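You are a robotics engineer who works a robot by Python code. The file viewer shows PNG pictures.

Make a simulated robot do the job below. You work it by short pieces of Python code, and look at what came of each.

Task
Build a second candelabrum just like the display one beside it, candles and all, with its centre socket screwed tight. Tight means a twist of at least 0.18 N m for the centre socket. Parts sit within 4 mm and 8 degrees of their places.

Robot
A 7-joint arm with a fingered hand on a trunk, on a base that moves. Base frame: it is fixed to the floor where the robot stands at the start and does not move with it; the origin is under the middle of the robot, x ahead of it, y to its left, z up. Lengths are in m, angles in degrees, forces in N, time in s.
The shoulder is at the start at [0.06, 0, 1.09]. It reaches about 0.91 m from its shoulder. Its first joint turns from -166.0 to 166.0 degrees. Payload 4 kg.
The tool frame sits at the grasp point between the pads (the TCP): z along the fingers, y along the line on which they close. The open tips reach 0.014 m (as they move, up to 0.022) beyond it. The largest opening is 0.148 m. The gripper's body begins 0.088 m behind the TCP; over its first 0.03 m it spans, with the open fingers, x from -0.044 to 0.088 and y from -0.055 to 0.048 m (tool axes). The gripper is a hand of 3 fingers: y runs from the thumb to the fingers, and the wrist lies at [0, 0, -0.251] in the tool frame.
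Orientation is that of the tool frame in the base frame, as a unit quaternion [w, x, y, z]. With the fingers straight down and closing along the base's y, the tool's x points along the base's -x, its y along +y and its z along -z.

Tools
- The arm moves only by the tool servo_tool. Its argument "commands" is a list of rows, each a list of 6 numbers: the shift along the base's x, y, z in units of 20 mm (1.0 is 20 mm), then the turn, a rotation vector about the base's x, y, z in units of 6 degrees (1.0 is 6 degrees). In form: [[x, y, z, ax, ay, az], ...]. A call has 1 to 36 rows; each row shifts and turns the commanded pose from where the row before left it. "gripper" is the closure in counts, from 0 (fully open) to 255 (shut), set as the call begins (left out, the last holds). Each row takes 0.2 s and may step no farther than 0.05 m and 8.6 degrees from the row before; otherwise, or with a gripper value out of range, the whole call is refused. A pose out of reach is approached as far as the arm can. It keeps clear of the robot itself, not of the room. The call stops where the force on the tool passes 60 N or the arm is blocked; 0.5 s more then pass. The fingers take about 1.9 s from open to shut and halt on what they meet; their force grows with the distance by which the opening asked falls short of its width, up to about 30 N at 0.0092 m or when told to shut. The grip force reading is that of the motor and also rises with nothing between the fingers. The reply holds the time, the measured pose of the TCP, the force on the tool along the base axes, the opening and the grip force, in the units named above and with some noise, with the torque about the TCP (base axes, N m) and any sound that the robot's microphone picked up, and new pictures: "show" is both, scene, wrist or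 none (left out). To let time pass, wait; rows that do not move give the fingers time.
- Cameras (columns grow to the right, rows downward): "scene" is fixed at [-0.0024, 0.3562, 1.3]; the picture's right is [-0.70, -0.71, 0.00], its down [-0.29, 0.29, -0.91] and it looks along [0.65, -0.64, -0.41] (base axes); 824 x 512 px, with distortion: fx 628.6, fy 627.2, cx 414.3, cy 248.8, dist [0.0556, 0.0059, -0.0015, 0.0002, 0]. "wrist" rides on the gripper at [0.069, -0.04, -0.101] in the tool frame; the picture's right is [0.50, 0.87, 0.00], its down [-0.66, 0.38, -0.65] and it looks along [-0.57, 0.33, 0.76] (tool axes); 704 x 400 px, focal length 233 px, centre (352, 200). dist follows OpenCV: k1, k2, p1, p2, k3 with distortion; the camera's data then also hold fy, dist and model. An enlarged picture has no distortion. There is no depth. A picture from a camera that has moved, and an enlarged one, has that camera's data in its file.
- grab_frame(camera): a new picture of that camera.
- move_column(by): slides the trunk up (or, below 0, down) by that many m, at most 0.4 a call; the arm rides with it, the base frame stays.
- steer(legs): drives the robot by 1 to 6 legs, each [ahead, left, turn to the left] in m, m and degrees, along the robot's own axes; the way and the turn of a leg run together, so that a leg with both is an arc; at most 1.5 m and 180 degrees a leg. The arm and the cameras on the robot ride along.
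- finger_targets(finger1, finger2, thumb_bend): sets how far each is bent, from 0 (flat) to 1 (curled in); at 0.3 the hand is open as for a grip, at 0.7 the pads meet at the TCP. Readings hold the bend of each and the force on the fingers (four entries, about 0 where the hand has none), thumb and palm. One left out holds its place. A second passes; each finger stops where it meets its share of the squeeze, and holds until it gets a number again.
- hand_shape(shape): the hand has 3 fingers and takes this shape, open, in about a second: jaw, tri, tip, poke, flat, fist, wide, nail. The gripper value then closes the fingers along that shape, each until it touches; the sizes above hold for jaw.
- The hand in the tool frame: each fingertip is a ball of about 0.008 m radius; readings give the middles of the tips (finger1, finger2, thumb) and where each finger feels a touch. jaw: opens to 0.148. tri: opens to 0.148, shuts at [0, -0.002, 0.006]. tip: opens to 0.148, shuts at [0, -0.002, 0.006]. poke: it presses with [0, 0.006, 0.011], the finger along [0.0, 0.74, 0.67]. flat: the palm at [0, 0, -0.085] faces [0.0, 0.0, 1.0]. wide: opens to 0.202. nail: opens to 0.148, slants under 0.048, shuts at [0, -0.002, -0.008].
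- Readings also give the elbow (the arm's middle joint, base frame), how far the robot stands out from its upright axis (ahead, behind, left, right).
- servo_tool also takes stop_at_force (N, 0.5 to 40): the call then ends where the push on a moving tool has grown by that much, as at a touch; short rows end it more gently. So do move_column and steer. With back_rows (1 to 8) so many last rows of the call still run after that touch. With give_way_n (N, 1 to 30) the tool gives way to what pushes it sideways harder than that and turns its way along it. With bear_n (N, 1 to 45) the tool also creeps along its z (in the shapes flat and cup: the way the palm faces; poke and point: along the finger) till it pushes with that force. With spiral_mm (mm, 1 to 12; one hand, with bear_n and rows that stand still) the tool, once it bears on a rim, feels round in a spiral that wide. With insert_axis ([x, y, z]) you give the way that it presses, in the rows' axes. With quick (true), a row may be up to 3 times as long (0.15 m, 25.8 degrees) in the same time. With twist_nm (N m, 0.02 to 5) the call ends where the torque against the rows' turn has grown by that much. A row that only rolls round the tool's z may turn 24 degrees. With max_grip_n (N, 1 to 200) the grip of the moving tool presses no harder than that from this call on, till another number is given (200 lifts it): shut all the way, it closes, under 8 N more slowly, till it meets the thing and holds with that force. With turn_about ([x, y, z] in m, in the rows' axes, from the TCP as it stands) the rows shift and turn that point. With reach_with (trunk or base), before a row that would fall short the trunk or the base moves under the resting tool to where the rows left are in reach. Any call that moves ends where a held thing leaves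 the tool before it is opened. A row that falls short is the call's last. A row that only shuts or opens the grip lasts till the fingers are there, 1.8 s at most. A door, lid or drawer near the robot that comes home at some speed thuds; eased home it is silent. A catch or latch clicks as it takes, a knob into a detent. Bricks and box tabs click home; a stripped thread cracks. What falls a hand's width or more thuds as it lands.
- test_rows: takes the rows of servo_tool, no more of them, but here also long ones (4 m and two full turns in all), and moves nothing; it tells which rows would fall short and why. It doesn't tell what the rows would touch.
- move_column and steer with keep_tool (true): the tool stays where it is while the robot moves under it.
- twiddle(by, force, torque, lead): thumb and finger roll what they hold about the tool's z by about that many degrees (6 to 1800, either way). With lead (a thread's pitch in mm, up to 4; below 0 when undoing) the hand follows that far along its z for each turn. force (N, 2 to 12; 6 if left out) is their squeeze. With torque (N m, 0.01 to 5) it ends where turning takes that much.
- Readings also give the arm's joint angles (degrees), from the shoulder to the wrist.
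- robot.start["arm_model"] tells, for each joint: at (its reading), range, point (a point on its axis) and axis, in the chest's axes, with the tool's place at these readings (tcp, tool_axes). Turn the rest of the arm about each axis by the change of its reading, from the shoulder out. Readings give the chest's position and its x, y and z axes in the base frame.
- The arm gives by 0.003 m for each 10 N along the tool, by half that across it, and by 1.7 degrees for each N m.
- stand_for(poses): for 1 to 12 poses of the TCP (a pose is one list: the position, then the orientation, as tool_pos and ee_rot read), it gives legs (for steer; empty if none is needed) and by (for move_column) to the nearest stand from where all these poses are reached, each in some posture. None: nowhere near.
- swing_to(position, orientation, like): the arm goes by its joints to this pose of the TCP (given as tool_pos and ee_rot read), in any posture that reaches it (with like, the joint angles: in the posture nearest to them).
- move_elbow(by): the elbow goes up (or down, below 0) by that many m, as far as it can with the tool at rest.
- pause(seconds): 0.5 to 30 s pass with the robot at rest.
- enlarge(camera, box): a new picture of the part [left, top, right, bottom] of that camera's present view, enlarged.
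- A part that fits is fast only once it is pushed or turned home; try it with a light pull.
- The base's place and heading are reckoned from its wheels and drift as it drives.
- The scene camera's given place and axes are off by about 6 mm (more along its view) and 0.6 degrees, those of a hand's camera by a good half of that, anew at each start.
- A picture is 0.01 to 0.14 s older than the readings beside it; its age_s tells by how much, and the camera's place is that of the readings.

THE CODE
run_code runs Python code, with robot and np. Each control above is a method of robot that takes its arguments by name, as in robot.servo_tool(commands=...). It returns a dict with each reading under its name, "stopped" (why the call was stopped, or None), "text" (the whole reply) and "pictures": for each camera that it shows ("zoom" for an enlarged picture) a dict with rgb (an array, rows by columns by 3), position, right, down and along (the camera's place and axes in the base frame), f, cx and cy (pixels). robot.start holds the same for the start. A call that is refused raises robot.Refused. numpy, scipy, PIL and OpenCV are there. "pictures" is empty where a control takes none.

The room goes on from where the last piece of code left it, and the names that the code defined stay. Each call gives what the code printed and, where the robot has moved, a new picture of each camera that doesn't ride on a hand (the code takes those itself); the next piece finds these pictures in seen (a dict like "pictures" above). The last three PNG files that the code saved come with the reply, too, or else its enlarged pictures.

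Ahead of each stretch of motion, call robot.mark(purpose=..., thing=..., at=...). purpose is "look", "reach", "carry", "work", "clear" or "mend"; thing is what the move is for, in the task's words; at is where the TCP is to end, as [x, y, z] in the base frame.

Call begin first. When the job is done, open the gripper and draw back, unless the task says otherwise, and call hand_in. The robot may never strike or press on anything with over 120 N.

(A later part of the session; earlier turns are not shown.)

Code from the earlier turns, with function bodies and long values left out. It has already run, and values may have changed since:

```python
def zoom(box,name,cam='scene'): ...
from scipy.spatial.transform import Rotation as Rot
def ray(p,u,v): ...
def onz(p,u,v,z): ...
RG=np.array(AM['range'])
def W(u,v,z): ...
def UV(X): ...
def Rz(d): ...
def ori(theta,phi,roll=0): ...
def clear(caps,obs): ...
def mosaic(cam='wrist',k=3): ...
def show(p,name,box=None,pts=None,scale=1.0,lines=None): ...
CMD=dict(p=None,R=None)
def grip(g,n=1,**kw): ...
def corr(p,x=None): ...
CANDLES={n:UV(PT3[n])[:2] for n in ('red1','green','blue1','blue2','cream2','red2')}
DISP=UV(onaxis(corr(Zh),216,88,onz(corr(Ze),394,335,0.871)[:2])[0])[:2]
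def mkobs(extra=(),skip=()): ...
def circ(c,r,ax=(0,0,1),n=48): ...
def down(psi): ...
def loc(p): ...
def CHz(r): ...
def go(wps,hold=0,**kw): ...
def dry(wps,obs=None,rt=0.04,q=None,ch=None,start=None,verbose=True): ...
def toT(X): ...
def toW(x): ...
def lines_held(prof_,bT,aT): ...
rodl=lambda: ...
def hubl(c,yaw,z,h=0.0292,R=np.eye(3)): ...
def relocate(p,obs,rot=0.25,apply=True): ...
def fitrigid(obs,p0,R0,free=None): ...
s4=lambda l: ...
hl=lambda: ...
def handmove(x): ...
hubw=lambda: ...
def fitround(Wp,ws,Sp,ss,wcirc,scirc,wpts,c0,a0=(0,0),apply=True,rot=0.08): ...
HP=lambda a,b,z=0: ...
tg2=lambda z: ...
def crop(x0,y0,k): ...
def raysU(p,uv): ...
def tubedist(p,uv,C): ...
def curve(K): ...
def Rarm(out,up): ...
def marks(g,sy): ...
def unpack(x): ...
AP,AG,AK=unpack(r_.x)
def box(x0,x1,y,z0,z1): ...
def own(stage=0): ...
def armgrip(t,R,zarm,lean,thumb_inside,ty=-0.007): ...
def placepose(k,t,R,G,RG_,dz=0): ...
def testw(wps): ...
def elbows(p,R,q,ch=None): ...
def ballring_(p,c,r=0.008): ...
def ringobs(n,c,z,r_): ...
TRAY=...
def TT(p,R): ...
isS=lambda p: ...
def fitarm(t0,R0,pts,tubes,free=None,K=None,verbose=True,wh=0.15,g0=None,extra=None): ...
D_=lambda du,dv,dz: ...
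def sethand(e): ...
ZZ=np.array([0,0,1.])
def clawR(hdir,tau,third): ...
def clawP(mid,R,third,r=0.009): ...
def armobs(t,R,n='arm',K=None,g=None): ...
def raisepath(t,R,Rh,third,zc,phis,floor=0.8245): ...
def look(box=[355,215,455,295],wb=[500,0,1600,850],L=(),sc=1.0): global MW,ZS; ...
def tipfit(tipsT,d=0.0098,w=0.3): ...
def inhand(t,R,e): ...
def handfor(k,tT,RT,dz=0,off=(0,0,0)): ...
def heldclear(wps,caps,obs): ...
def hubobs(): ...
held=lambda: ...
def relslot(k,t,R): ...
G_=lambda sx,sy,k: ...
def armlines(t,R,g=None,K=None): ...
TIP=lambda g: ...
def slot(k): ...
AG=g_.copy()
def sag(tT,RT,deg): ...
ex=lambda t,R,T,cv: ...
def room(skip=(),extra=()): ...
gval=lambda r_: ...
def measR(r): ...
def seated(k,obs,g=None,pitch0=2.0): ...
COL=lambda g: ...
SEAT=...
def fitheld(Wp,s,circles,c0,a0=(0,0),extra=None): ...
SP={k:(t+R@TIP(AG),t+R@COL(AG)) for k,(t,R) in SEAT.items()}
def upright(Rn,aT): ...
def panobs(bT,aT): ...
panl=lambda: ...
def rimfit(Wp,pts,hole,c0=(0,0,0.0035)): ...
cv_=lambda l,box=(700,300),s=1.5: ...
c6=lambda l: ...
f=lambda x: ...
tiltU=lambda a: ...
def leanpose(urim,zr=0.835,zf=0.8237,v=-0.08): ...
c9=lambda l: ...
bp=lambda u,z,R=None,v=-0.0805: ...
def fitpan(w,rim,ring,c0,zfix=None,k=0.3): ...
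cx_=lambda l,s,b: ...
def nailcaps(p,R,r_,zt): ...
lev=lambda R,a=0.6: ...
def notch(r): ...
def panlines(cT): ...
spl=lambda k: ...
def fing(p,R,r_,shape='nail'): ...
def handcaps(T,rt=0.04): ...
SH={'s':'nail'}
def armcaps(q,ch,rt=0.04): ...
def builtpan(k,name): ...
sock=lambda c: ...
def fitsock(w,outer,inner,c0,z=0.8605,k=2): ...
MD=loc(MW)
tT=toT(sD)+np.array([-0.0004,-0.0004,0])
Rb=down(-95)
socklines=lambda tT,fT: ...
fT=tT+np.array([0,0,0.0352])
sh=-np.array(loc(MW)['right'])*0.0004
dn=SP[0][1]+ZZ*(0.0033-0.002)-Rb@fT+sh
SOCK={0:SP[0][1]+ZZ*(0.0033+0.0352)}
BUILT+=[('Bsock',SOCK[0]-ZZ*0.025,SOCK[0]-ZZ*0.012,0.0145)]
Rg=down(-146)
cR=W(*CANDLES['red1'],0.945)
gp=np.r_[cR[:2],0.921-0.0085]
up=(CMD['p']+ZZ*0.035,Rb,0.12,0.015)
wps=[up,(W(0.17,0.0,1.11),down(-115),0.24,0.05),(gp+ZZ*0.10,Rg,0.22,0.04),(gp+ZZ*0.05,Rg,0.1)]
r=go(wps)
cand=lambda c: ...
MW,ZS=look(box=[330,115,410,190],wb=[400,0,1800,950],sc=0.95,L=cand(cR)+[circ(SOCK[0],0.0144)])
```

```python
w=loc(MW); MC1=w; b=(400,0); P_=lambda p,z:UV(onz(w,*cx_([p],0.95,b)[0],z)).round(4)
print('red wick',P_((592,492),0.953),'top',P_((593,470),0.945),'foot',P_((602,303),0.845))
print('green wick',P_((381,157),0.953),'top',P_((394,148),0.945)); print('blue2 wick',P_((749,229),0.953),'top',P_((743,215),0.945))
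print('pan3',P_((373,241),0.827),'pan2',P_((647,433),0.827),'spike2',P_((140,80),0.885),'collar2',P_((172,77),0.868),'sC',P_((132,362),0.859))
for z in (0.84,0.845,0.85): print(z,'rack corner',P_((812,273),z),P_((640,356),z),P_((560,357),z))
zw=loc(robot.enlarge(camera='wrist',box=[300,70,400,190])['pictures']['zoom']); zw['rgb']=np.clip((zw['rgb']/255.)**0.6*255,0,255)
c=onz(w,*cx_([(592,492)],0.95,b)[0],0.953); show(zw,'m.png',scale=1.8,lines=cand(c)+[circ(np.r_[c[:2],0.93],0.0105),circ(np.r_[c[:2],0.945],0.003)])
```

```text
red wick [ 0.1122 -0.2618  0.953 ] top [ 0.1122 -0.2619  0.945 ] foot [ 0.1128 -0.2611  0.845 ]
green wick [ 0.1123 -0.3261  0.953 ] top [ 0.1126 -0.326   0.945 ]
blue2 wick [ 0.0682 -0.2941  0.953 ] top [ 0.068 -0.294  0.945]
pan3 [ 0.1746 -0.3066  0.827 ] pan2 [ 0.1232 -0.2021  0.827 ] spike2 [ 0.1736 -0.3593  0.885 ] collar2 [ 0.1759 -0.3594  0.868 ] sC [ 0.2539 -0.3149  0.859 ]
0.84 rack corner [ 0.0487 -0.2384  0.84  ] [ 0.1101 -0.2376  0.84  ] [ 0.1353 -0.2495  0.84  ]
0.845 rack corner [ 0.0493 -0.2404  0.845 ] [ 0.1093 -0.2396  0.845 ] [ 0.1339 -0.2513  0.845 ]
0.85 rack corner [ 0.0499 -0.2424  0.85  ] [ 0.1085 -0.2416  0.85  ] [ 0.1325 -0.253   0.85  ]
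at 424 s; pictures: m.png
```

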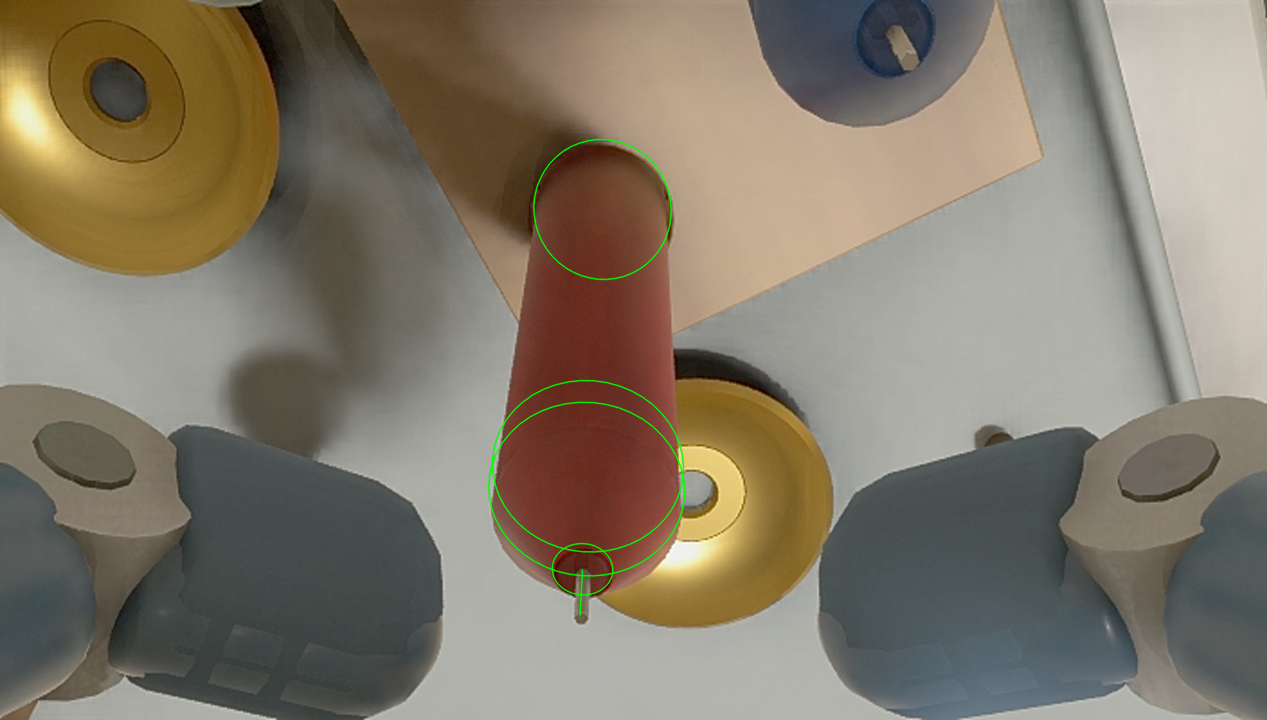

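```python
cR=W(0.1123,-0.2615,0.945); gp=np.r_[cR[:2],0.924-0.0088]
r=go([(gp+ZZ*0.034,Rg,0.06,0.006),(gp,Rg,0.07)])
r=grip(255,n=5,max_grip_n=10); notch(r)
MW=mosaic(); m_=loc(MW); m_['rgb']=np.clip((m_['rgb']/255.)**0.7*255,0,255); show(m_,'m.png',box=[600,50,1500,900],scale=1.1,lines=cand(cR)); MC2=loc(MW)
```

```text
t 424.8 stop  | uv [ 0.11   -0.2604  0.916 ] F [0.1, -0.2, 0.3] T [0.03, 0.0, -0.01] gap 0.0377 grip 0.0 ff [0.0, 0.0, 0.0, 0.1] 
  q [58.3, 67.2, 66.4, 66.4, 120.6, -79.7, 27.7] tips [[0.0229, 0.0124, -0.0079], [-0.0242, 0.0141, -0.0086], [0.0001, -0.0266, -0.0086]] touch None
  cmd-meas mm [ 2.6 -0.9 -0.4] deg [-0.1   0.31 -0.07]
t 427.0 stop  | uv [ 0.11   -0.2603  0.9162] F [-0.16, 0.03, 0.2] T [0.0, -0.01, -0.02] gap 0.0171 grip 10.5 ff [7.7, 8.0, 7.4, 0.1] 
  q [58.4, 67.2, 66.4, 66.5, 120.7, -79.7, 27.7] tips [[0.0131, 0.0064, -0.0087], [-0.0139, 0.0072, -0.0084], [0.0003, -0.0168, -0.0095]] touch [[0.0078, 0.0047, -0.009], [-0.0096, 0.0053, -0.0082], [-0.0008, -0.0115, -0.0091]]
  tip r 14.6 z -8.7 touch r 9.1 z -9.0  angle 3
  tip r 15.7 z -8.4 touch r 11.0 z -8.2  angle -2
  tip r 16.8 z -9.5 touch r 11.5 z -9.1  angle -4
at 427 s; pictures: scene, m.png
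```

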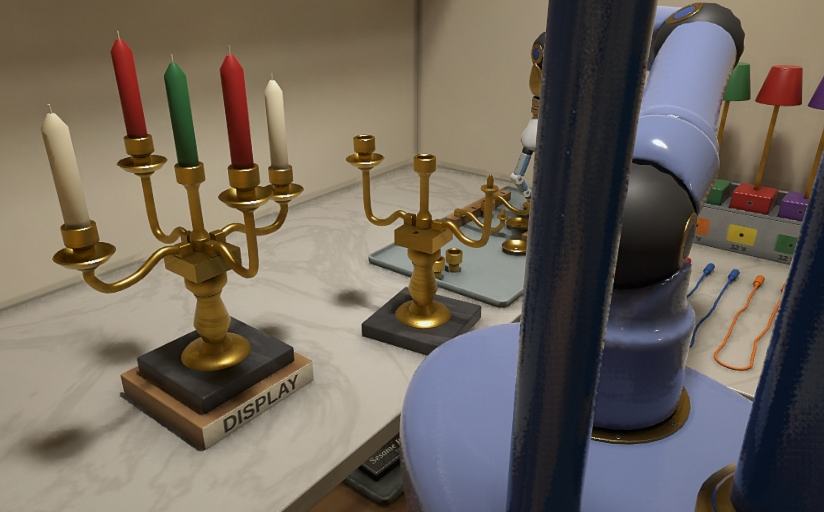

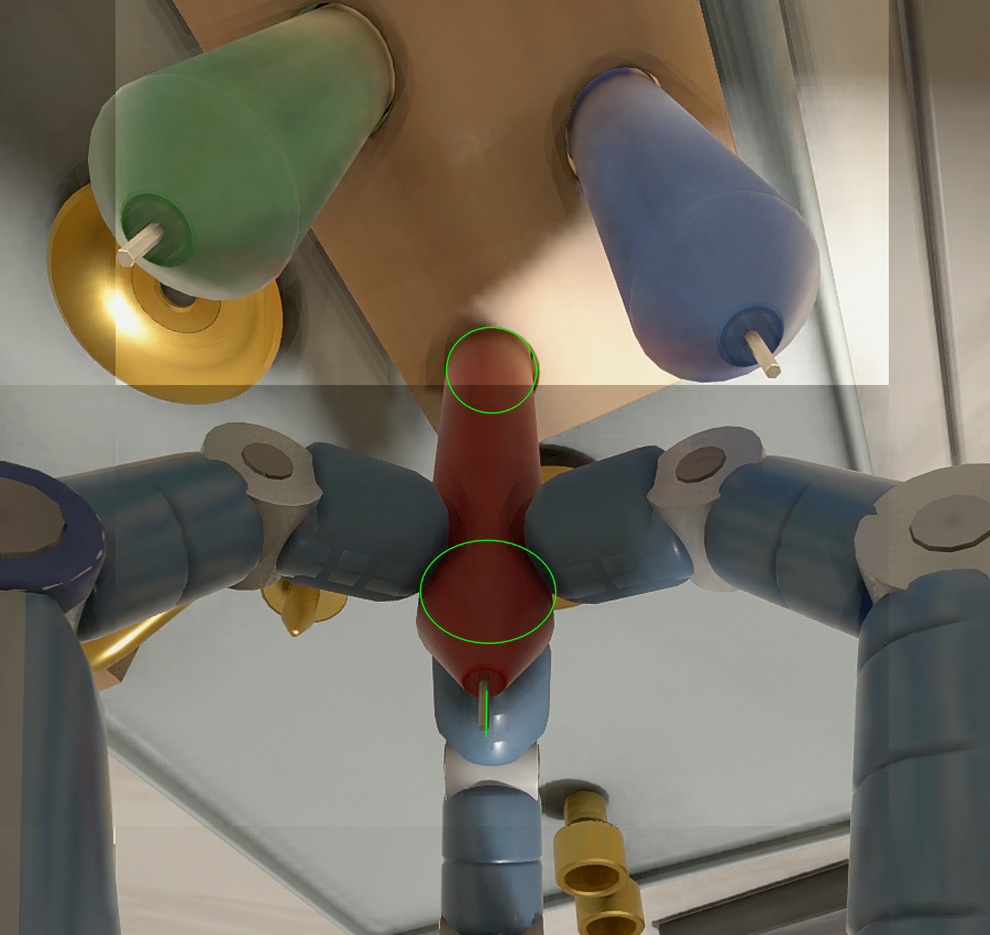

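```python
SOCK[0]=SOCK[0]-np.array(ZS['right'])*np.array([1,1,0])*0.0015
tT=toT(cR); fT=np.array([0,0,0.0895]); print(tT)
Rb=down(-146); hov=SOCK[0]+ZZ*0.010-Rb@fT
wps=[(CMD['p']+ZZ*0.05,Rg,0.08,0.015),(W(0.15,-0.10,1.14),Rg,0.24,0.06),(W(0.185,0.08,1.205),Rb,0.24,0.03),(hov+ZZ*0.012,Rb,0.12,0.01),(hov,Rb,0.06)]
dry(wps,room(skip=('red1',)),rt=0.016); heldclear(wps,[('candle',tT,fT-np.array([0,0,0.01]),0.0102)],room(skip=('red1',)))
```

```text
[ 0.      0.     -0.0298]
rows 17 ikerr 0.0000 clear 0.007 ('f1m', 'blue2') q_end [ 46.  30.  88.  84. 150. -94.  67.] elbow [-0.126  0.082  1.383] margin [105.  52.  59.  62.  13.  17. 105.] maxstep 5.0
 test: every row is in reach
 held clear (np.float64(0.0073), 'candle', 'Bsock')
at 427 s; pictures: scene
```

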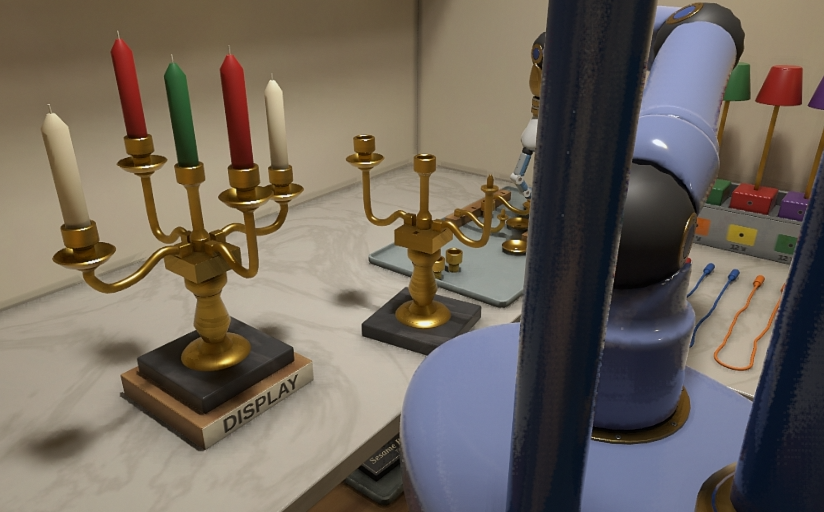

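```python
Rb=down(-160); hov=SOCK[0]+ZZ*0.010-Rb@fT
wps=[(CMD['p']+ZZ*0.05,Rg,0.08,0.015),(W(0.15,-0.10,1.14),Rg,0.24,0.06),(W(0.185,0.08,1.205),Rb,0.24,0.03),(hov+ZZ*0.012,Rb,0.12,0.01),(hov,Rb,0.06)]
robot.mark(purpose='carry',thing='red candle to the back high arm',at=[float(x) for x in hov])
r=go(wps); notch(r)
candlines=lambda tT,fT:[circ(toW(fT),0.0102),np.array([toW(tT),toW(fT)])]
MW,ZS=look(box=[320,40,410,160],wb=[750,50,1350,850],sc=1.2,L=candlines(tT,fT)+[circ(SOCK[0],0.0144),circ(SOCK[0],0.0112)])
Z2=corr(zoom([340,110,390,150],'z2.png')); show(Z2,'z2.png',lines=candlines(tT,fT)+[circ(SOCK[0],0.0144)])
```

```text
t 430.9 stop  | uv [0.1894 0.1301 1.1865] F [-0.4, -0.2, -0.5] T [-0.01, 0.03, -0.01] gap 0.0166 grip 9.9 ff [7.8, 7.5, 7.2, 0.1] 
  q [45.5, 26.5, 85.0, 84.7, 153.6, -92.7, 79.0] tips [[0.0131, 0.0064, -0.0087], [-0.0137, 0.0069, -0.0093], [0.0003, -0.0168, -0.0095]] touch [[0.0081, 0.0048, -0.0085], [-0.0093, 0.0052, -0.0083], [-0.0013, -0.0115, -0.009]]
  cmd-meas mm [ 2.6 -2.7  0.9] deg [-0.17  0.19 -0.18]
  tip r 14.6 z -8.7 touch r 9.4 z -8.5  angle -2
  tip r 15.3 z -9.3 touch r 10.7 z -8.3  angle -12
  tip r 16.8 z -9.5 touch r 11.6 z -9.0  angle -5
at 431 s; pictures: scene, m.png, z.png, z2.png
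```

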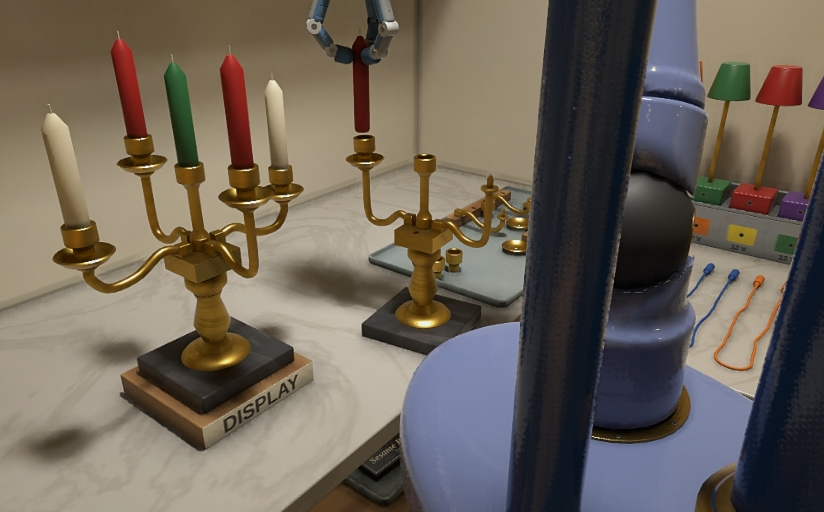

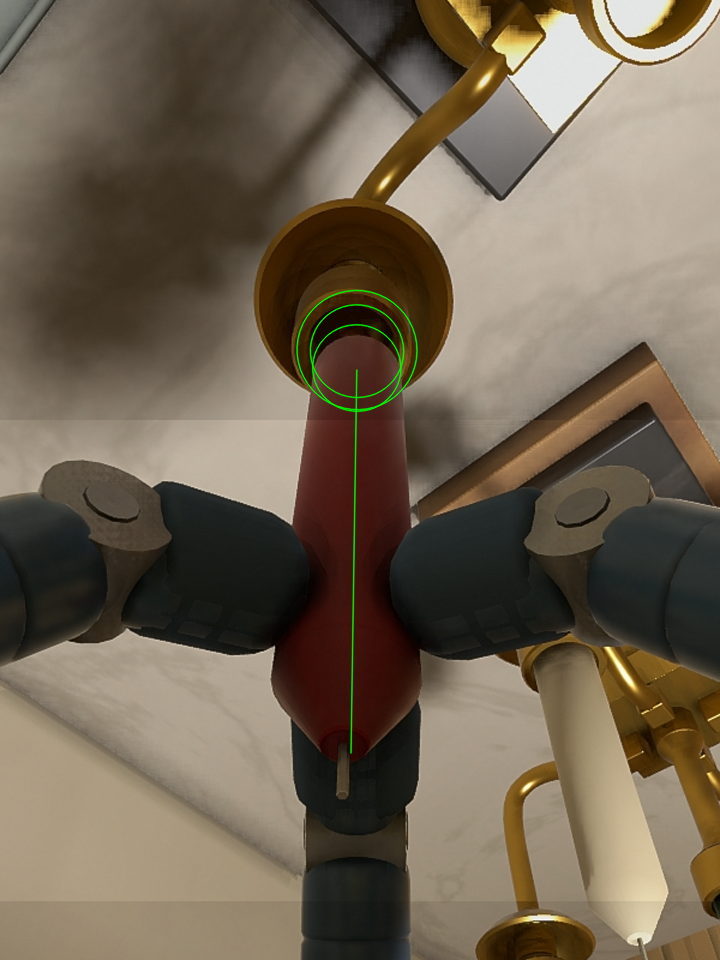

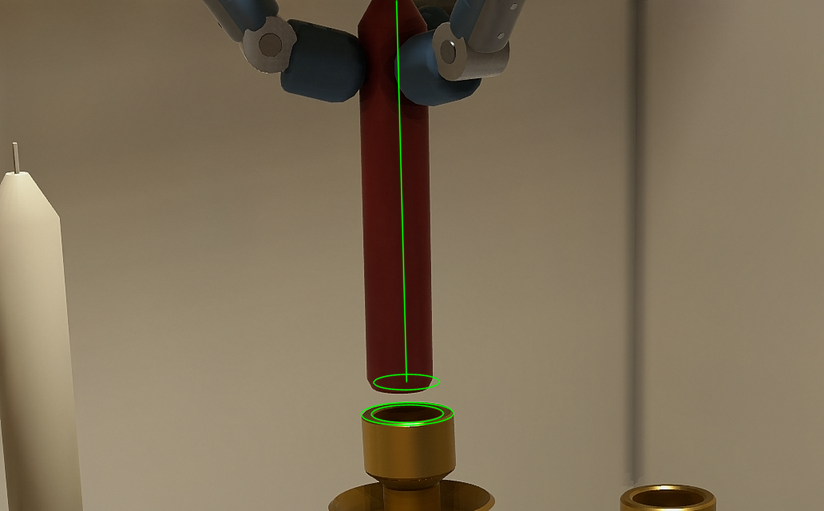

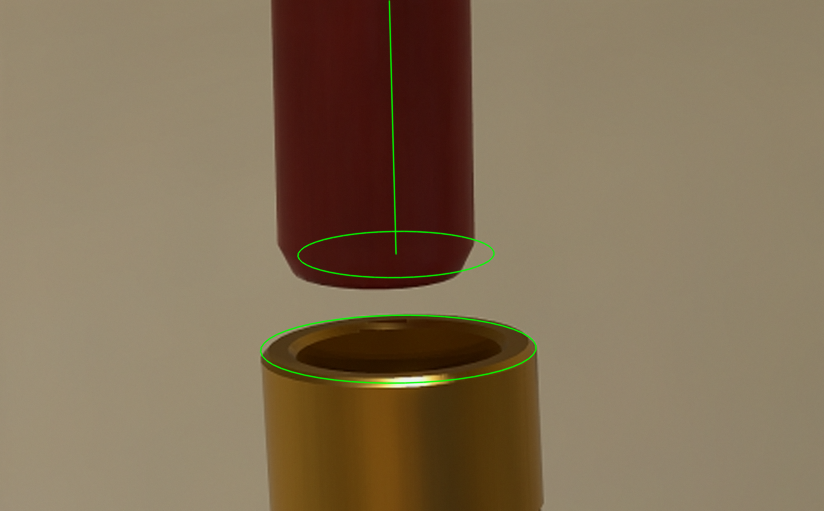

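```python
def shift2(ds,dw):
    "move the held thing by ds towards the scene picture's right and dw towards the wrist picture's right (m)"
    a=np.array(ZS['right'])[:2]; b_=np.array(loc(MW)['right'])[:2]; A=np.array([a/np.linalg.norm(a),b_/np.linalg.norm(b_)])
    s=np.linalg.solve(A.T@A+0.01*np.eye(2),A.T@np.array([ds,dw])); print('shift mm',(s*1000).round(1),'cond %.1f'%np.linalg.cond(A)); return np.r_[s,0]
s=shift2(0.0021,-0.0009); fT=np.array([0,0,0.0912])
p1=CMD['p']+s; zin=SOCK[0][2]+0.0912
r=go([(np.r_[p1[:2],zin+0.004],Rb,0.02,0.002),(np.r_[p1[:2],zin-0.019],Rb,0.025)],stop_at_force=3.0); notch(r); print(r['force'],'depth',SOCK[0][2]-toW(fT)[2])
MW,ZS=look(box=[320,40,420,170],wb=[750,50,1350,850],sc=1.2,L=[circ(SOCK[0],0.0144)])
```

```text
shift mm [-0.5 -2.5] cond 1.3
t 432.4 stop  | uv [0.1886 0.1258 1.1609] F [0.4, 0.7, 0.2] T [0.01, 0.0, 0.02] gap 0.0165 grip 9.3 ff [7.8, 7.6, 7.5, 0.0] 
  q [47.5, 30.5, 88.7, 89.3, 149.5, -90.2, 82.3] tips [[0.0131, 0.0064, -0.0087], [-0.0137, 0.0069, -0.0093], [-0.0002, -0.0164, -0.0084]] touch [[0.0083, 0.0032, -0.0087], [-0.0091, 0.0039, -0.0087], [0.0001, -0.0122, -0.0083]]
  cmd-meas mm [ 2.4 -1.2 -0.3] deg [-0.2   0.39 -0.2 ]
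  tip r 14.6 z -8.7 touch r 8.9 z -8.7  angle 0
  tip r 15.3 z -9.3 touch r 9.9 z -8.7  angle -6
  tip r 16.4 z -8.4 touch r 12.2 z -8.3  angle -1
[0.4, 0.7, 0.2] depth 0.018999999999999906
at 432 s; pictures: scene, m.png, z.png
```

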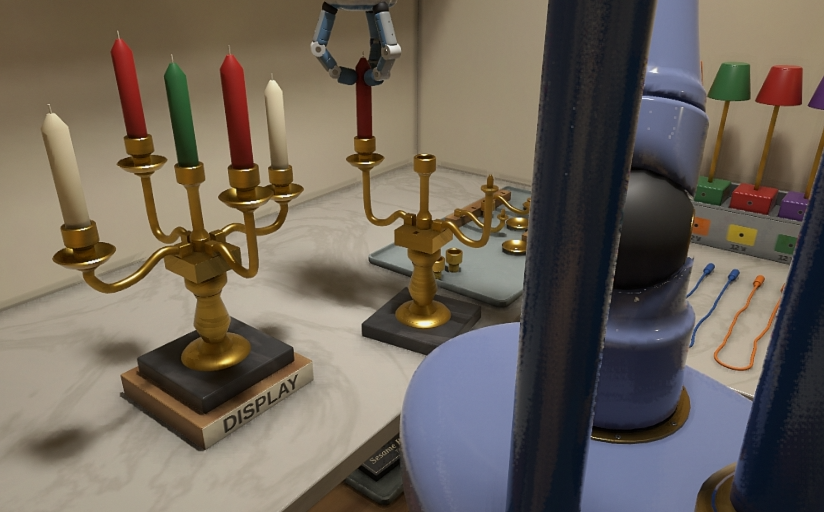

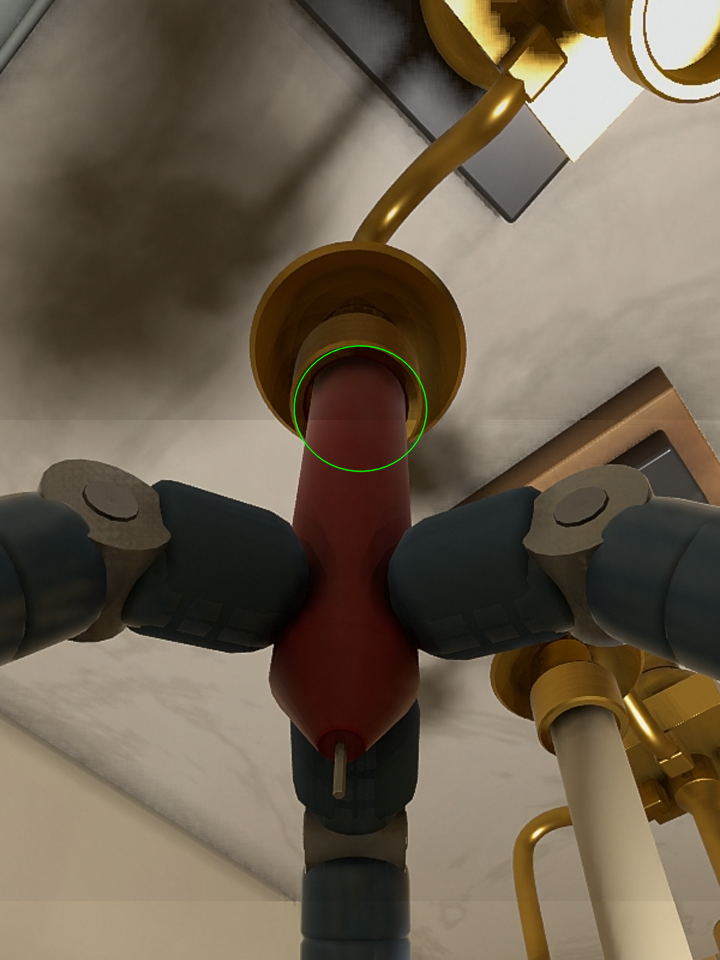

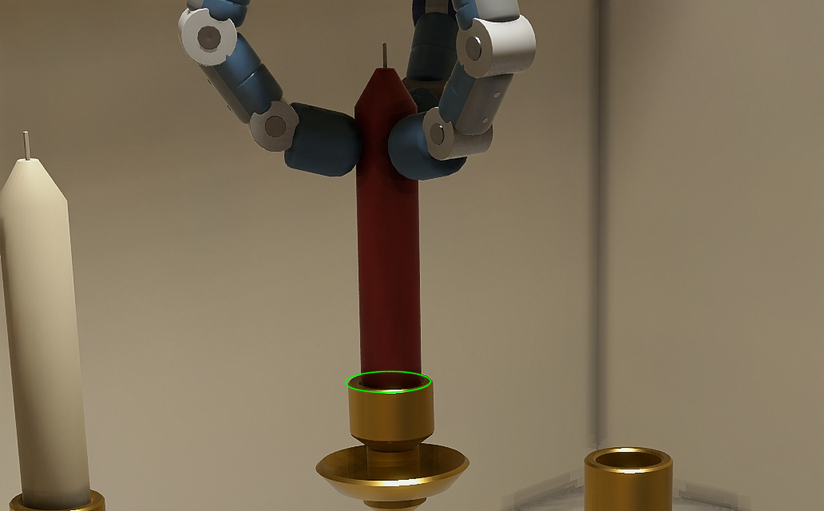

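```python
print(AG); print(AK); print('TIP',TIP,'COL',COL); print(SEAT, RG)
Z=corr(zoom([435,180,535,245],'z.png')); Zd_=corr(zoom([50,220,230,310],'z2.png'))
```

```text
[0.0066 0.0056 0.0128 0.0046 0.0031 0.0201 0.0723 0.0872 0.0048 0.0699 0.0111 0.0011]
[[ 0.0054  0.0085]
 [ 0.0185  0.01  ]
 [ 0.0295  0.    ]
 [ 0.0439 -0.0088]
 [ 0.0531 -0.011 ]
 [ 0.0578 -0.0104]
 [ 0.0686 -0.0001]
 [ 0.0723  0.0249]
 [ 0.0723  0.066 ]]
TIP <function <lambda> at 0x7f2bf3652ca0> COL <function <lambda> at 0x7f2bf3671bc0>
{0: (array([ 0.5741, -0.1945,  0.9788]), array([[ 0.9691, -0.2462, -0.0157],
       [ 0.2464,  0.9691,  0.0091],
       [ 0.013 , -0.0127,  0.9998]])), 2: (array([ 0.5336, -0.2049,  0.9786]), array([[-0.9671,  0.2533,  0.0249],
       [-0.2537, -0.9672, -0.0115],
       [ 0.0212, -0.0174,  0.9996]]))} [[-164.  164.]
 [ -84.  118.]
 [-147.  147.]
 [   2.  147.]
 [-164.  164.]
 [-115.  115.]
 [-172.  172.]]
at 432 s; pictures: z.png, z2.png
```

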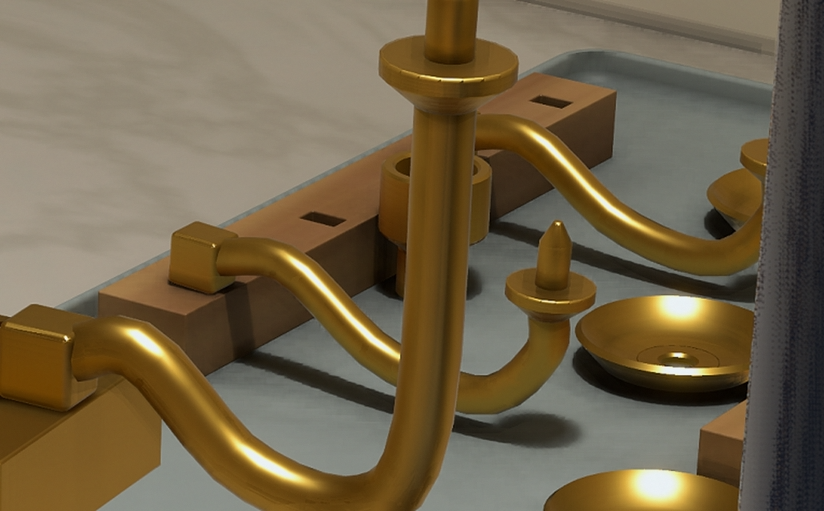

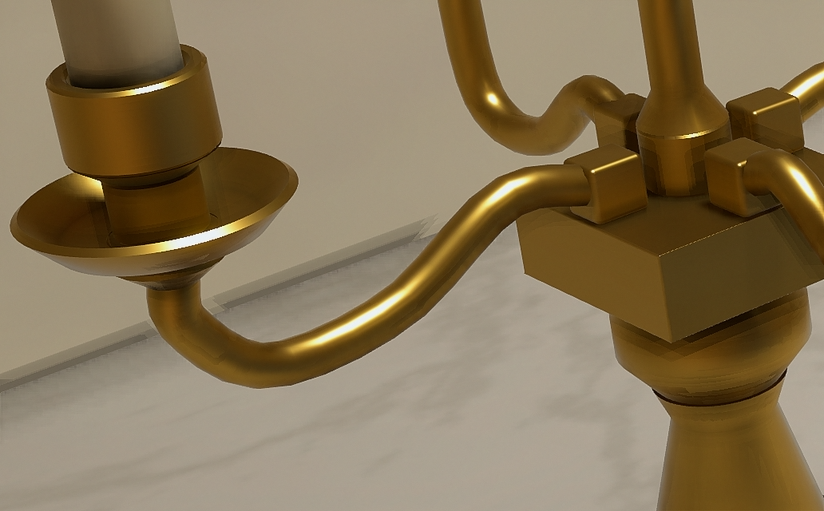

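```python
def onv(p,px,v):
    o,d=ray(p,*px); n=D_(0,1,0); t=((W(0,v,0)-o)@n)/(d@n); return o+t*d
cen=[(222,256),(250,255),(275,262),(300,279),(330,309),(360,342),(385,363),(465,396),(490,393),(520,378),(540,352),(550,322)]
for v in (-0.238,):
    Q=np.array([UV(onv(Z,p,v)) for p in cen+[(551,284),(557,221),(204,233)]]); print(Q.round(4))
# display's low arm: plane through its block and collar
cen2=[(590,185),(555,185),(525,190),(495,207),(470,232),(440,265),(405,300),(360,335),(315,360),(270,366),(230,360),(195,338),(176,312)]
print(DISP)
for dv in (0,):
    for du in (0.0,):
        def onu(p,px,u):
            o,d=ray(p,*px); n=D_(1,0,0); t=((W(u,0,0)-o)@n)/(d@n); return o+t*d
        print(np.array([UV(onu(Zd_,p,DISP[0])) for p in cen2+[(603,155)]]).round(4))
```

```text
[[ 0.2663 -0.238   0.8539]
 [ 0.258  -0.238   0.8561]
 [ 0.2505 -0.238   0.856 ]
 [ 0.2429 -0.238   0.8532]
 [ 0.2338 -0.238   0.8474]
 [ 0.2246 -0.238   0.8408]
 [ 0.2171 -0.238   0.837 ]
 [ 0.1939 -0.238   0.834 ]
 [ 0.187  -0.238   0.8366]
 [ 0.179  -0.238   0.8426]
 [ 0.174  -0.238   0.8507]
 [ 0.1718 -0.238   0.859 ]
 [ 0.1723 -0.238   0.8688]
 [ 0.1718 -0.238   0.885 ]
 [ 0.2719 -0.238   0.8587]]
[0.2137 0.38  ]
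[[0.2137 0.4048 1.0149]
 [0.2137 0.4134 1.0179]
 [0.2137 0.4208 1.0193]
 [0.2137 0.4286 1.0179]
 [0.2137 0.4355 1.0143]
 [0.2137 0.4437 1.0092]
 [0.2137 0.4531 1.0043]
 [0.2137 0.4645 1.0002]
 [0.2137 0.4752 0.9985]
 [0.2137 0.4848 1.0011]
 [0.2137 0.4927 1.0058]
 [0.2137 0.4987 1.0134]
 [0.2137 0.5013 1.0205]
 [0.2137 0.4004 1.0209]]
at 432 s; pictures: none, as the robot has not moved
```

```python
LK=np.array([(0.0055,0.0078),(0.015,0.0102),(0.0225,0.0101),(0.030,0.0073),(0.039,0.0015),(0.0484,-0.0051),(0.056,-0.0089),(0.068,-0.0122),(0.079,-0.0119),(0.086,-0.0093),(0.094,-0.0033),(0.099,0.0048),(0.1012,0.013),(0.1012,0.019)])
LG=AG.copy(); LG[6]=0.1012; LG[7]=0.0395; LG[9]=0.0225
t1=W(0.273,-0.238,0.8459); R1=Rz(180+8.45)
def tubeedges(p,t,R,K,r_=0.0048):
    C=curve(K)@R.T+t; T=np.gradient(C,axis=0); n=np.cross(T,C-np.array(p['position'])); n/=np.linalg.norm(n,axis=1)[:,None]; return [C+n*r_,C-n*r_]
Za=corr(zoom([448,196,512,236],'z.png')); show(Za,'z.png',scale=1.6,lines=tubeedges(Za,t1,R1,LK)+armlines(t1,R1,LG,LK)[1:])
t2=W(0.272,-0.3565,0.8459)
Zb=corr(zoom([478,183,542,223],'z2.png')); show(Zb,'z2.png',scale=1.6,lines=tubeedges(Zb,t2,R1,LK)+armlines(t2,R1,LG,LK)[1:])
show(MD,'m.png',box=[700,0,2000,500],lines=tubeedges(MD,t1,R1,LK)+armlines(t1,R1,LG,LK)[1:])
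```

```text
at 432 s; pictures: z.png, z2.png, m.png
```

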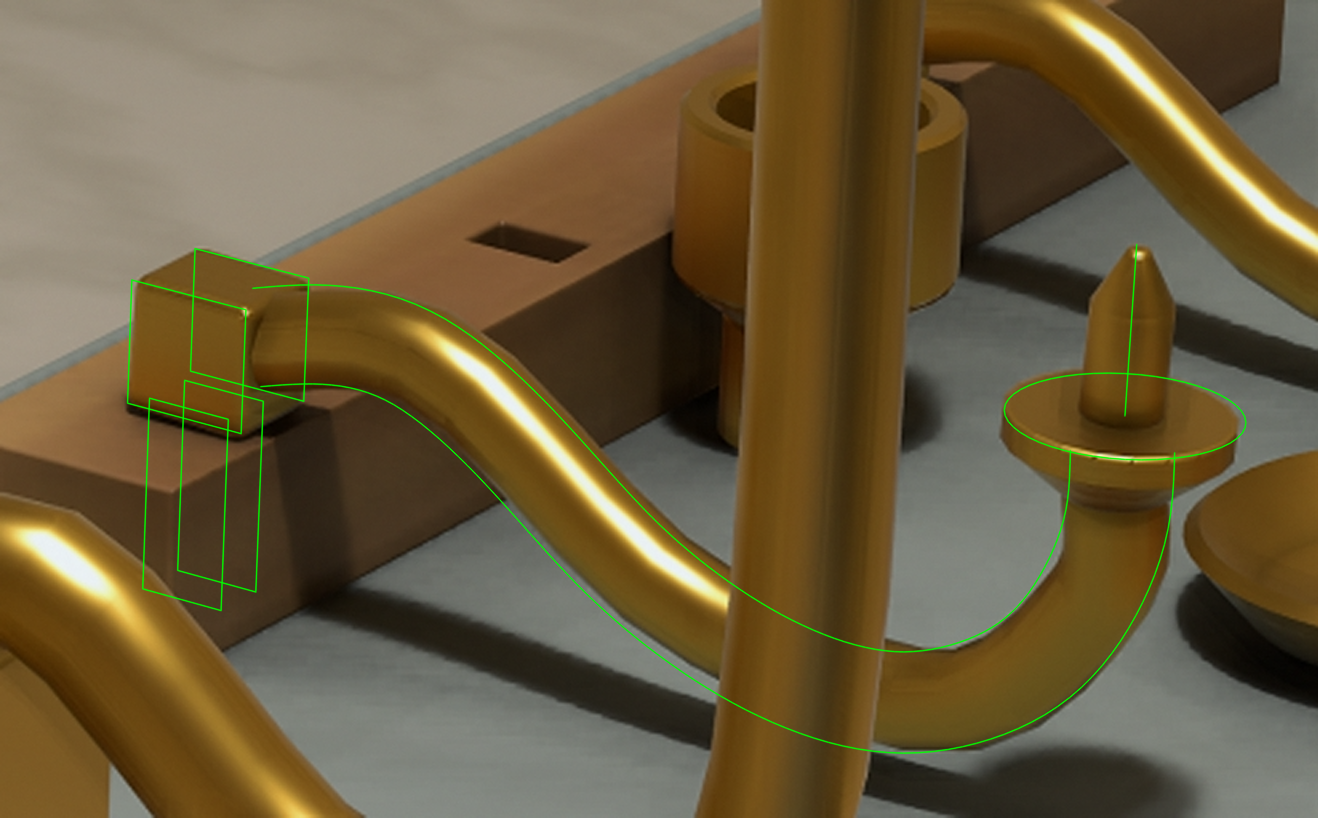

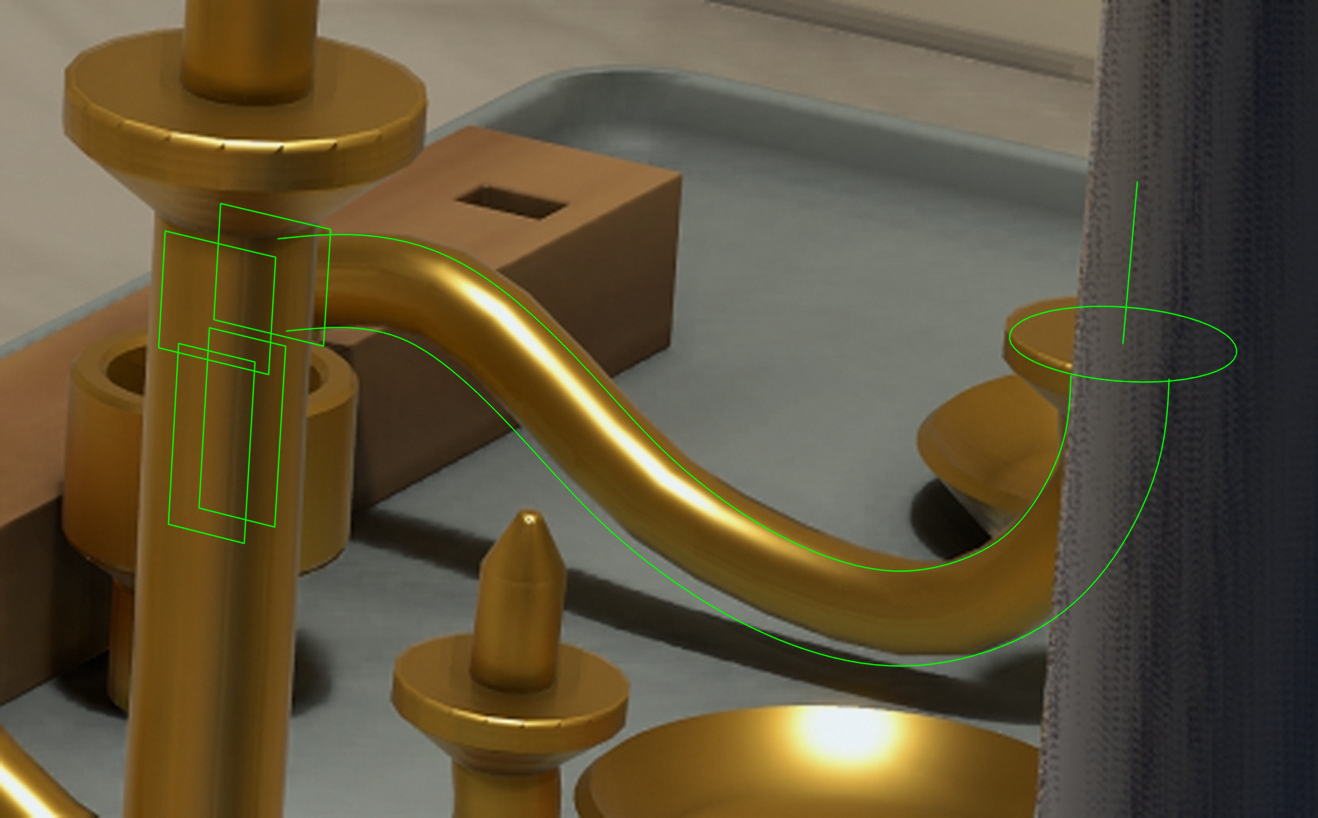

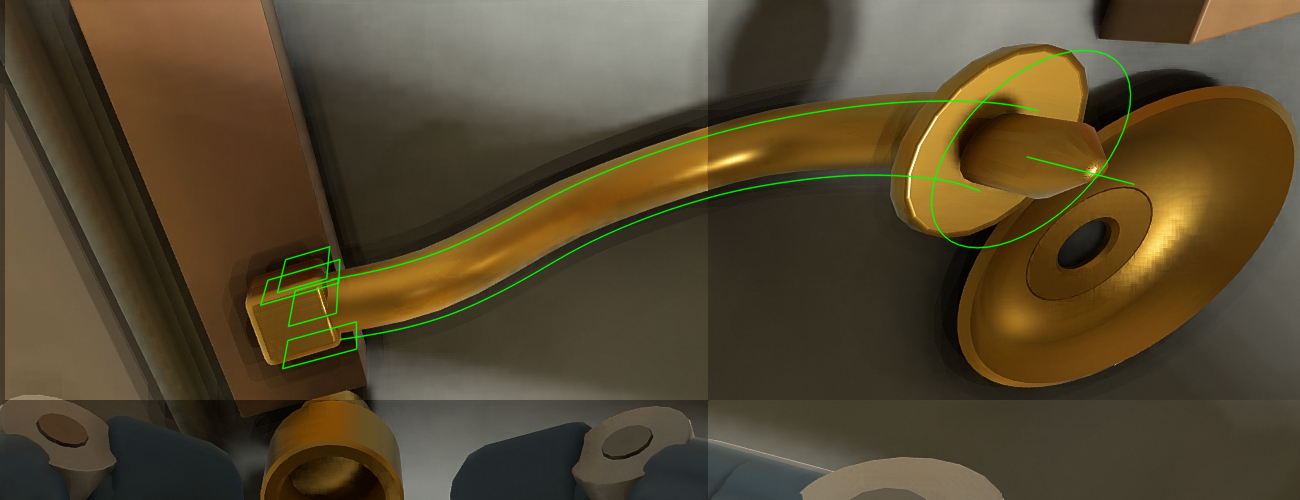

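```python
LK=np.array([(0.0055,0.0078),(0.015,0.0100),(0.0225,0.0102),(0.030,0.0078),(0.040,0.0015),(0.050,-0.0049),(0.058,-0.0084),(0.068,-0.0112),(0.079,-0.0117),(0.086,-0.0093),(0.094,-0.0033),(0.0988,0.0048),(0.1006,0.013),(0.1007,0.019)])
LG[6]=0.1007
def tubegrip(th=32.5,ph=4,de=6,y0=-0.003,h=0.004,gx=0.042):
    "returns the arm's origin and axes in the tool frame"
    t_=np.radians(th); d=np.array([np.cos(t_),0,-np.sin(t_)]); n=np.array([np.sin(t_),0,np.cos(t_)])
    A=np.array([-d,[0,1,0],-n]).T                      # tool axes in the arm frame
    A=A@Rot.from_rotvec([np.radians(-ph),0,0]).as_matrix()
    G=np.array([gx,0,0.0015-(gx-0.040)*0.635]); o=G-A@np.array([0,y0,-0.0088+h])
    A=A@Rot.from_rotvec([0,0,np.radians(-de)]).as_matrix()
    return -A.T@o,A.T
tT,RT=tubegrip(); print('tool z in arm',RT.T[:,2].round(3),'(arm y is -v in the rack)')
handat=lambda t,R,tT,RT:(t-R@RT.T@tT,R@RT.T)
p1,Rh1=handat(t1,R1,tT,RT); print(UV(p1),'wrist',UV(p1-Rh1[:,2]*0.251))
CANDLES.pop('red1',None)
BUILT+=[('Bcandle',SOCK[0],SOCK[0]+ZZ*0.10,0.0105)]
LOW={'arm1':armobs(t1,R1,'arm1',LK,LG),'arm2':armobs(t2,R1,'arm2',LK,LG)}
PANO={n:[(n,a,b_,0.002) for a,b_ in zip(circ(W(*c,0.833),0.025,ZZ,10)[:-1],circ(W(*c,0.833),0.025,ZZ,10)[1:])] for n,c in (('pan2',(0.121,-0.201)),('pan3',(0.172,-0.305)),('pan4',(0.193,-0.416)))}
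def room(skip=(),extra=()): return [o for o in mkobs(skip=('rod','cs','arm1','arm2'))+TRAY+hubobs()+BUILT+sum(LOW.values(),[])+sum(PANO.values(),[])+list(extra) if o[0] not in skip]
def fing(p,R,r_,shape='nail'):
    rr_=np.broadcast_to(r_,3); c=[]
    for (n,d),r_ in zip((('f1',(0.866,0.5)),('f2',(-0.866,0.5)),('th',(0,-1))),rr_):
        zt=0.006 if (shape!='nail' or r_>=0.044) else max(-0.0088,0.006-(0.044-r_)*1.17); k=(0.006-zt)/0.0148
        P=lambda a,z:p+R@np.array([d[0]*a,d[1]*a,z])
        a1=r_+0.013+0.006*k; z1=zt-0.013+0.007*k; a2=(1-k)*(0.032+0.6*r_)+k*(0.046+0.7*r_); z2=-0.04-0.005*k
        c+=[(n,P(a1,z1),P(r_,zt),0.009),(n+'m',P(a2,z2),P(a1,z1),0.010),(n+'p',P(0.037,-0.10),P(a2,z2),0.0105)]
    return c
def handcaps(T,rt=0.04):
    f=lambda v:T[:3,:3]@np.array(v)+T[:3,3]
    return [('wrist',f([0,0,-0.251]),f([0,0,-0.15]),0.04),('palm',f([0,0,-0.128]),f([0,0,-0.127]),0.04),('cam',f([0.04,-0.023,-0.125]),f([0.074,-0.043,-0.11]),0.02)]+[('palmrim',f([0.028*np.cos(a),0.031*np.sin(a),-0.106]),f([0.028*np.cos(a+0.785),0.031*np.sin(a+0.785),-0.106]),0.018) for a in np.arange(8)*0.785]+fing(T[:3,3],T[:3,:3],rt,SH['s'])
up=(CMD['p']+ZZ*0.055,Rb,0.12,0.015)
hv1=p1+ZZ*0.03+Rh1[:,1]*0.004
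wA=[up,(W(0.19,-0.03,1.17),ori(12,-30,-55),0.25,0.06),(hv1+ZZ*0.05,Rh1,0.25,0.03),(hv1,Rh1,0.08)]
q=dry(wA,room(skip=('Bcandle',)),rt=0.024)
q=dry([(p1,Rh1,0.05)],room(skip=('arm1',)),rt=0.024,q=q,start=(hv1,Rh1))
T=np.eye(4); T[:3,:3]=Rh1; T[:3,3]=p1; print('own collar',clear(handcaps(T,[0.017,0.012,0.0125]),[o for o in LOW['arm1'] if o[0]=='arm1collar']),'lowest',min(min(a[2],b_[2])-r_ for n,a,b_,r_ in handcaps(T,0.024)))
pL,RL_=handfor(1,tT,RT)
wB=[(p1+ZZ*0.06,Rh1,0.1),(W(0.08,-0.05,1.15),Rz(-40)@Rh1,0.25,0.06),(pL+ZZ*0.15,RL_,0.25,0.04),(pL,RL_,0.1)]
qL=dry(wB,room(skip=('arm1',)),rt=0.017,q=q,start=(p1,Rh1)); print('wrist at L',UV(pL-RL_[:,2]*0.251))
tT2,RT2=tubegrip(ph=6); p2,Rh2=handat(t2,R1,tT2,RT2)
q2=dry([(p2+ZZ*0.05,Rh2,0.1),(p2,Rh2,0.05)],room(skip=('arm1','arm2')),rt=0.024,q=q,start=(p1+ZZ*0.06,Rh1))
pR,RR_=handfor(3,tT2,RT2)
dry([(p2+ZZ*0.12,Rh2,0.1),(pR+ZZ*0.06,RR_,0.25),(pR,RR_,0.1)],room(skip=('arm1','arm2')),rt=0.017,q=q2,start=(p2,Rh2))
```

```text
tool z in arm [-0.536  0.07  -0.841] (arm y is -v in the rack)
[ 0.2335 -0.2413  0.8423] wrist [ 0.0989 -0.2238  1.0534]
rows 28 ikerr 0.0000 clear 0.0169 ('f2m', 'arm1collar') q_end [  67.   93.   93.   80.   92.  -60. -112.] elbow [-0.202 -0.105  1.074] margin [96. 25. 43. 52. 14. 16. 60.] maxstep 13.0
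 test: every row is in reach
rows 4 ikerr 0.0000 clear 0.0052 ('f2m', 'pan3') q_end [  67.   95.   91.   81.   90.  -57. -111.] elbow [-0.203 -0.104  1.059] margin [97. 23. 55. 66. 73. 56. 60.] maxstep 1.0
own collar (np.float64(0.008), 'f2p', 'arm1collar') lowest 0.8275159741469185
rows 25 ikerr 0.0000 clear 0.0109 ('f2m', 'arm1collar') q_end [ 82. -15. 120. 134. 154. -48.  19.] elbow [-0.14   0.32   1.411] margin [73. 24. 17. 13. 10. 29. 61.] maxstep 13.0
wrist at L [0.0939 0.3108 1.1856]
rows 12 ikerr 0.0000 clear -0.0023 ('f2m', 'pan4') q_end [  53.   96.   97.   40.   99.  -62. -140.] elbow [-0.12  -0.093  1.059] margin [98. 22. 49. 38. 65. 50. 32.] maxstep 7.0
rows 23 ikerr 0.0000 clear 0.003 ('thm', 'sC') q_end [  68.   95.  109.  109.  123.  -98. -171.] elbow [-0.211 -0.105  1.075] margin [94. 23. 33. 38. 35. 15.  1.] maxstep 8.0
at 432 s; pictures: scene
```

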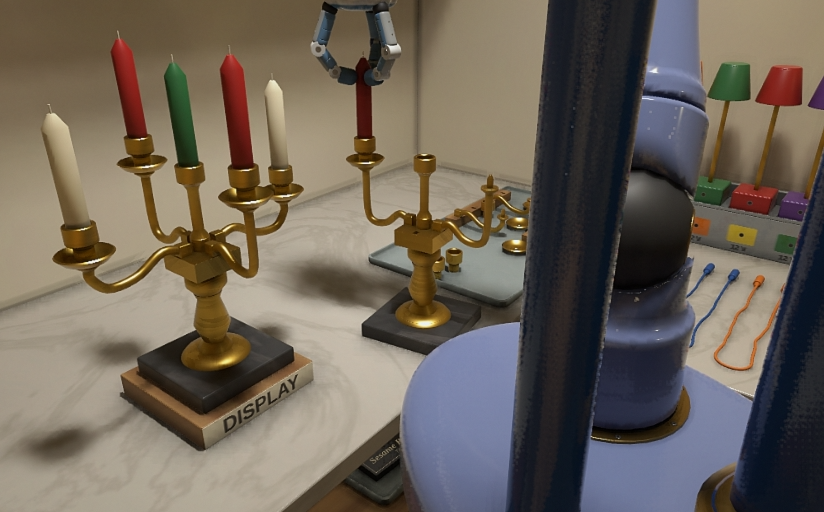

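```python
sc=corr(robot.grab_frame(camera='scene')['pictures']['scene'])
print('lamp box foot',[UV(onz(sc,*p,0.82))[:2].round(3) for p in [(700,245),(790,262)]])
def onv_(px,v): return UV(onv(sc,px,v)).round(3)
print('shade tops',[onv_(p,-0.42) for p in [(683,60),(730,63),(780,66)]])
robot.mark(purpose='clear',thing='red candle on the back high arm',at=[float(x) for x in up[0]])
r=grip(gval(0.024),n=1)
robot.mark(purpose='reach',thing='low arm',at=[float(x) for x in p1])
r=go(wA)
LL=lambda p,t,R:tubeedges(p,t,R,LK)+armlines(t,R,LG,LK)[1:]
MW=mosaic(); w=loc(MW); show(w,'m.png',box=[400,0,1900,1000],scale=0.9,lines=LL(w,t1,R1))
ZS=corr(zoom([430,165,530,245],'z.png')); show(ZS,'z.png',scale=1.3,lines=LL(ZS,t1,R1)+[circ(toW(t),0.008,ZS['along']) for t in r['fingertips']])
```

```text
lamp box foot [array([-0.134, -0.444]), array([-0.277, -0.461])]
shade tops [array([-0.05, -0.42,  1.15]), array([-0.123, -0.42 ,  1.15 ]), array([-0.194, -0.42 ,  1.151])]
t 433.7 stop  | uv [0.1886 0.1259 1.1611] F [-0.17, -0.32, 0.33] T [0.03, -0.01, 0.0] gap 0.0313 grip 0.1 ff [0.0, 0.0, 0.0, 0.0] 
  q [47.5, 30.4, 88.7, 89.3, 149.5, -90.2, 82.3] tips [[0.0212, 0.0124, -0.0094], [-0.0204, 0.0126, -0.0083], [0.0, -0.024, -0.0082]] touch None
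t 439.7 stop  | uv [ 0.2328 -0.2427  0.8736] F [0.5, -0.1, 0.1] T [0.01, -0.04, 0.02] gap 0.0316 grip 0.0 ff [0.0, 0.1, 0.0, 0.0] 
  q [67.2, 93.2, 92.3, 80.7, 91.3, -59.2, -111.2] tips [[0.0204, 0.0121, -0.008], [-0.0204, 0.0126, -0.0083], [0.0, -0.024, -0.0082]] touch None
  cmd-meas mm [ 1.4 -1.8  0.4] deg [ 0.15 -0.26 -0.16]
at 440 s; pictures: scene, m.png, z.png
```

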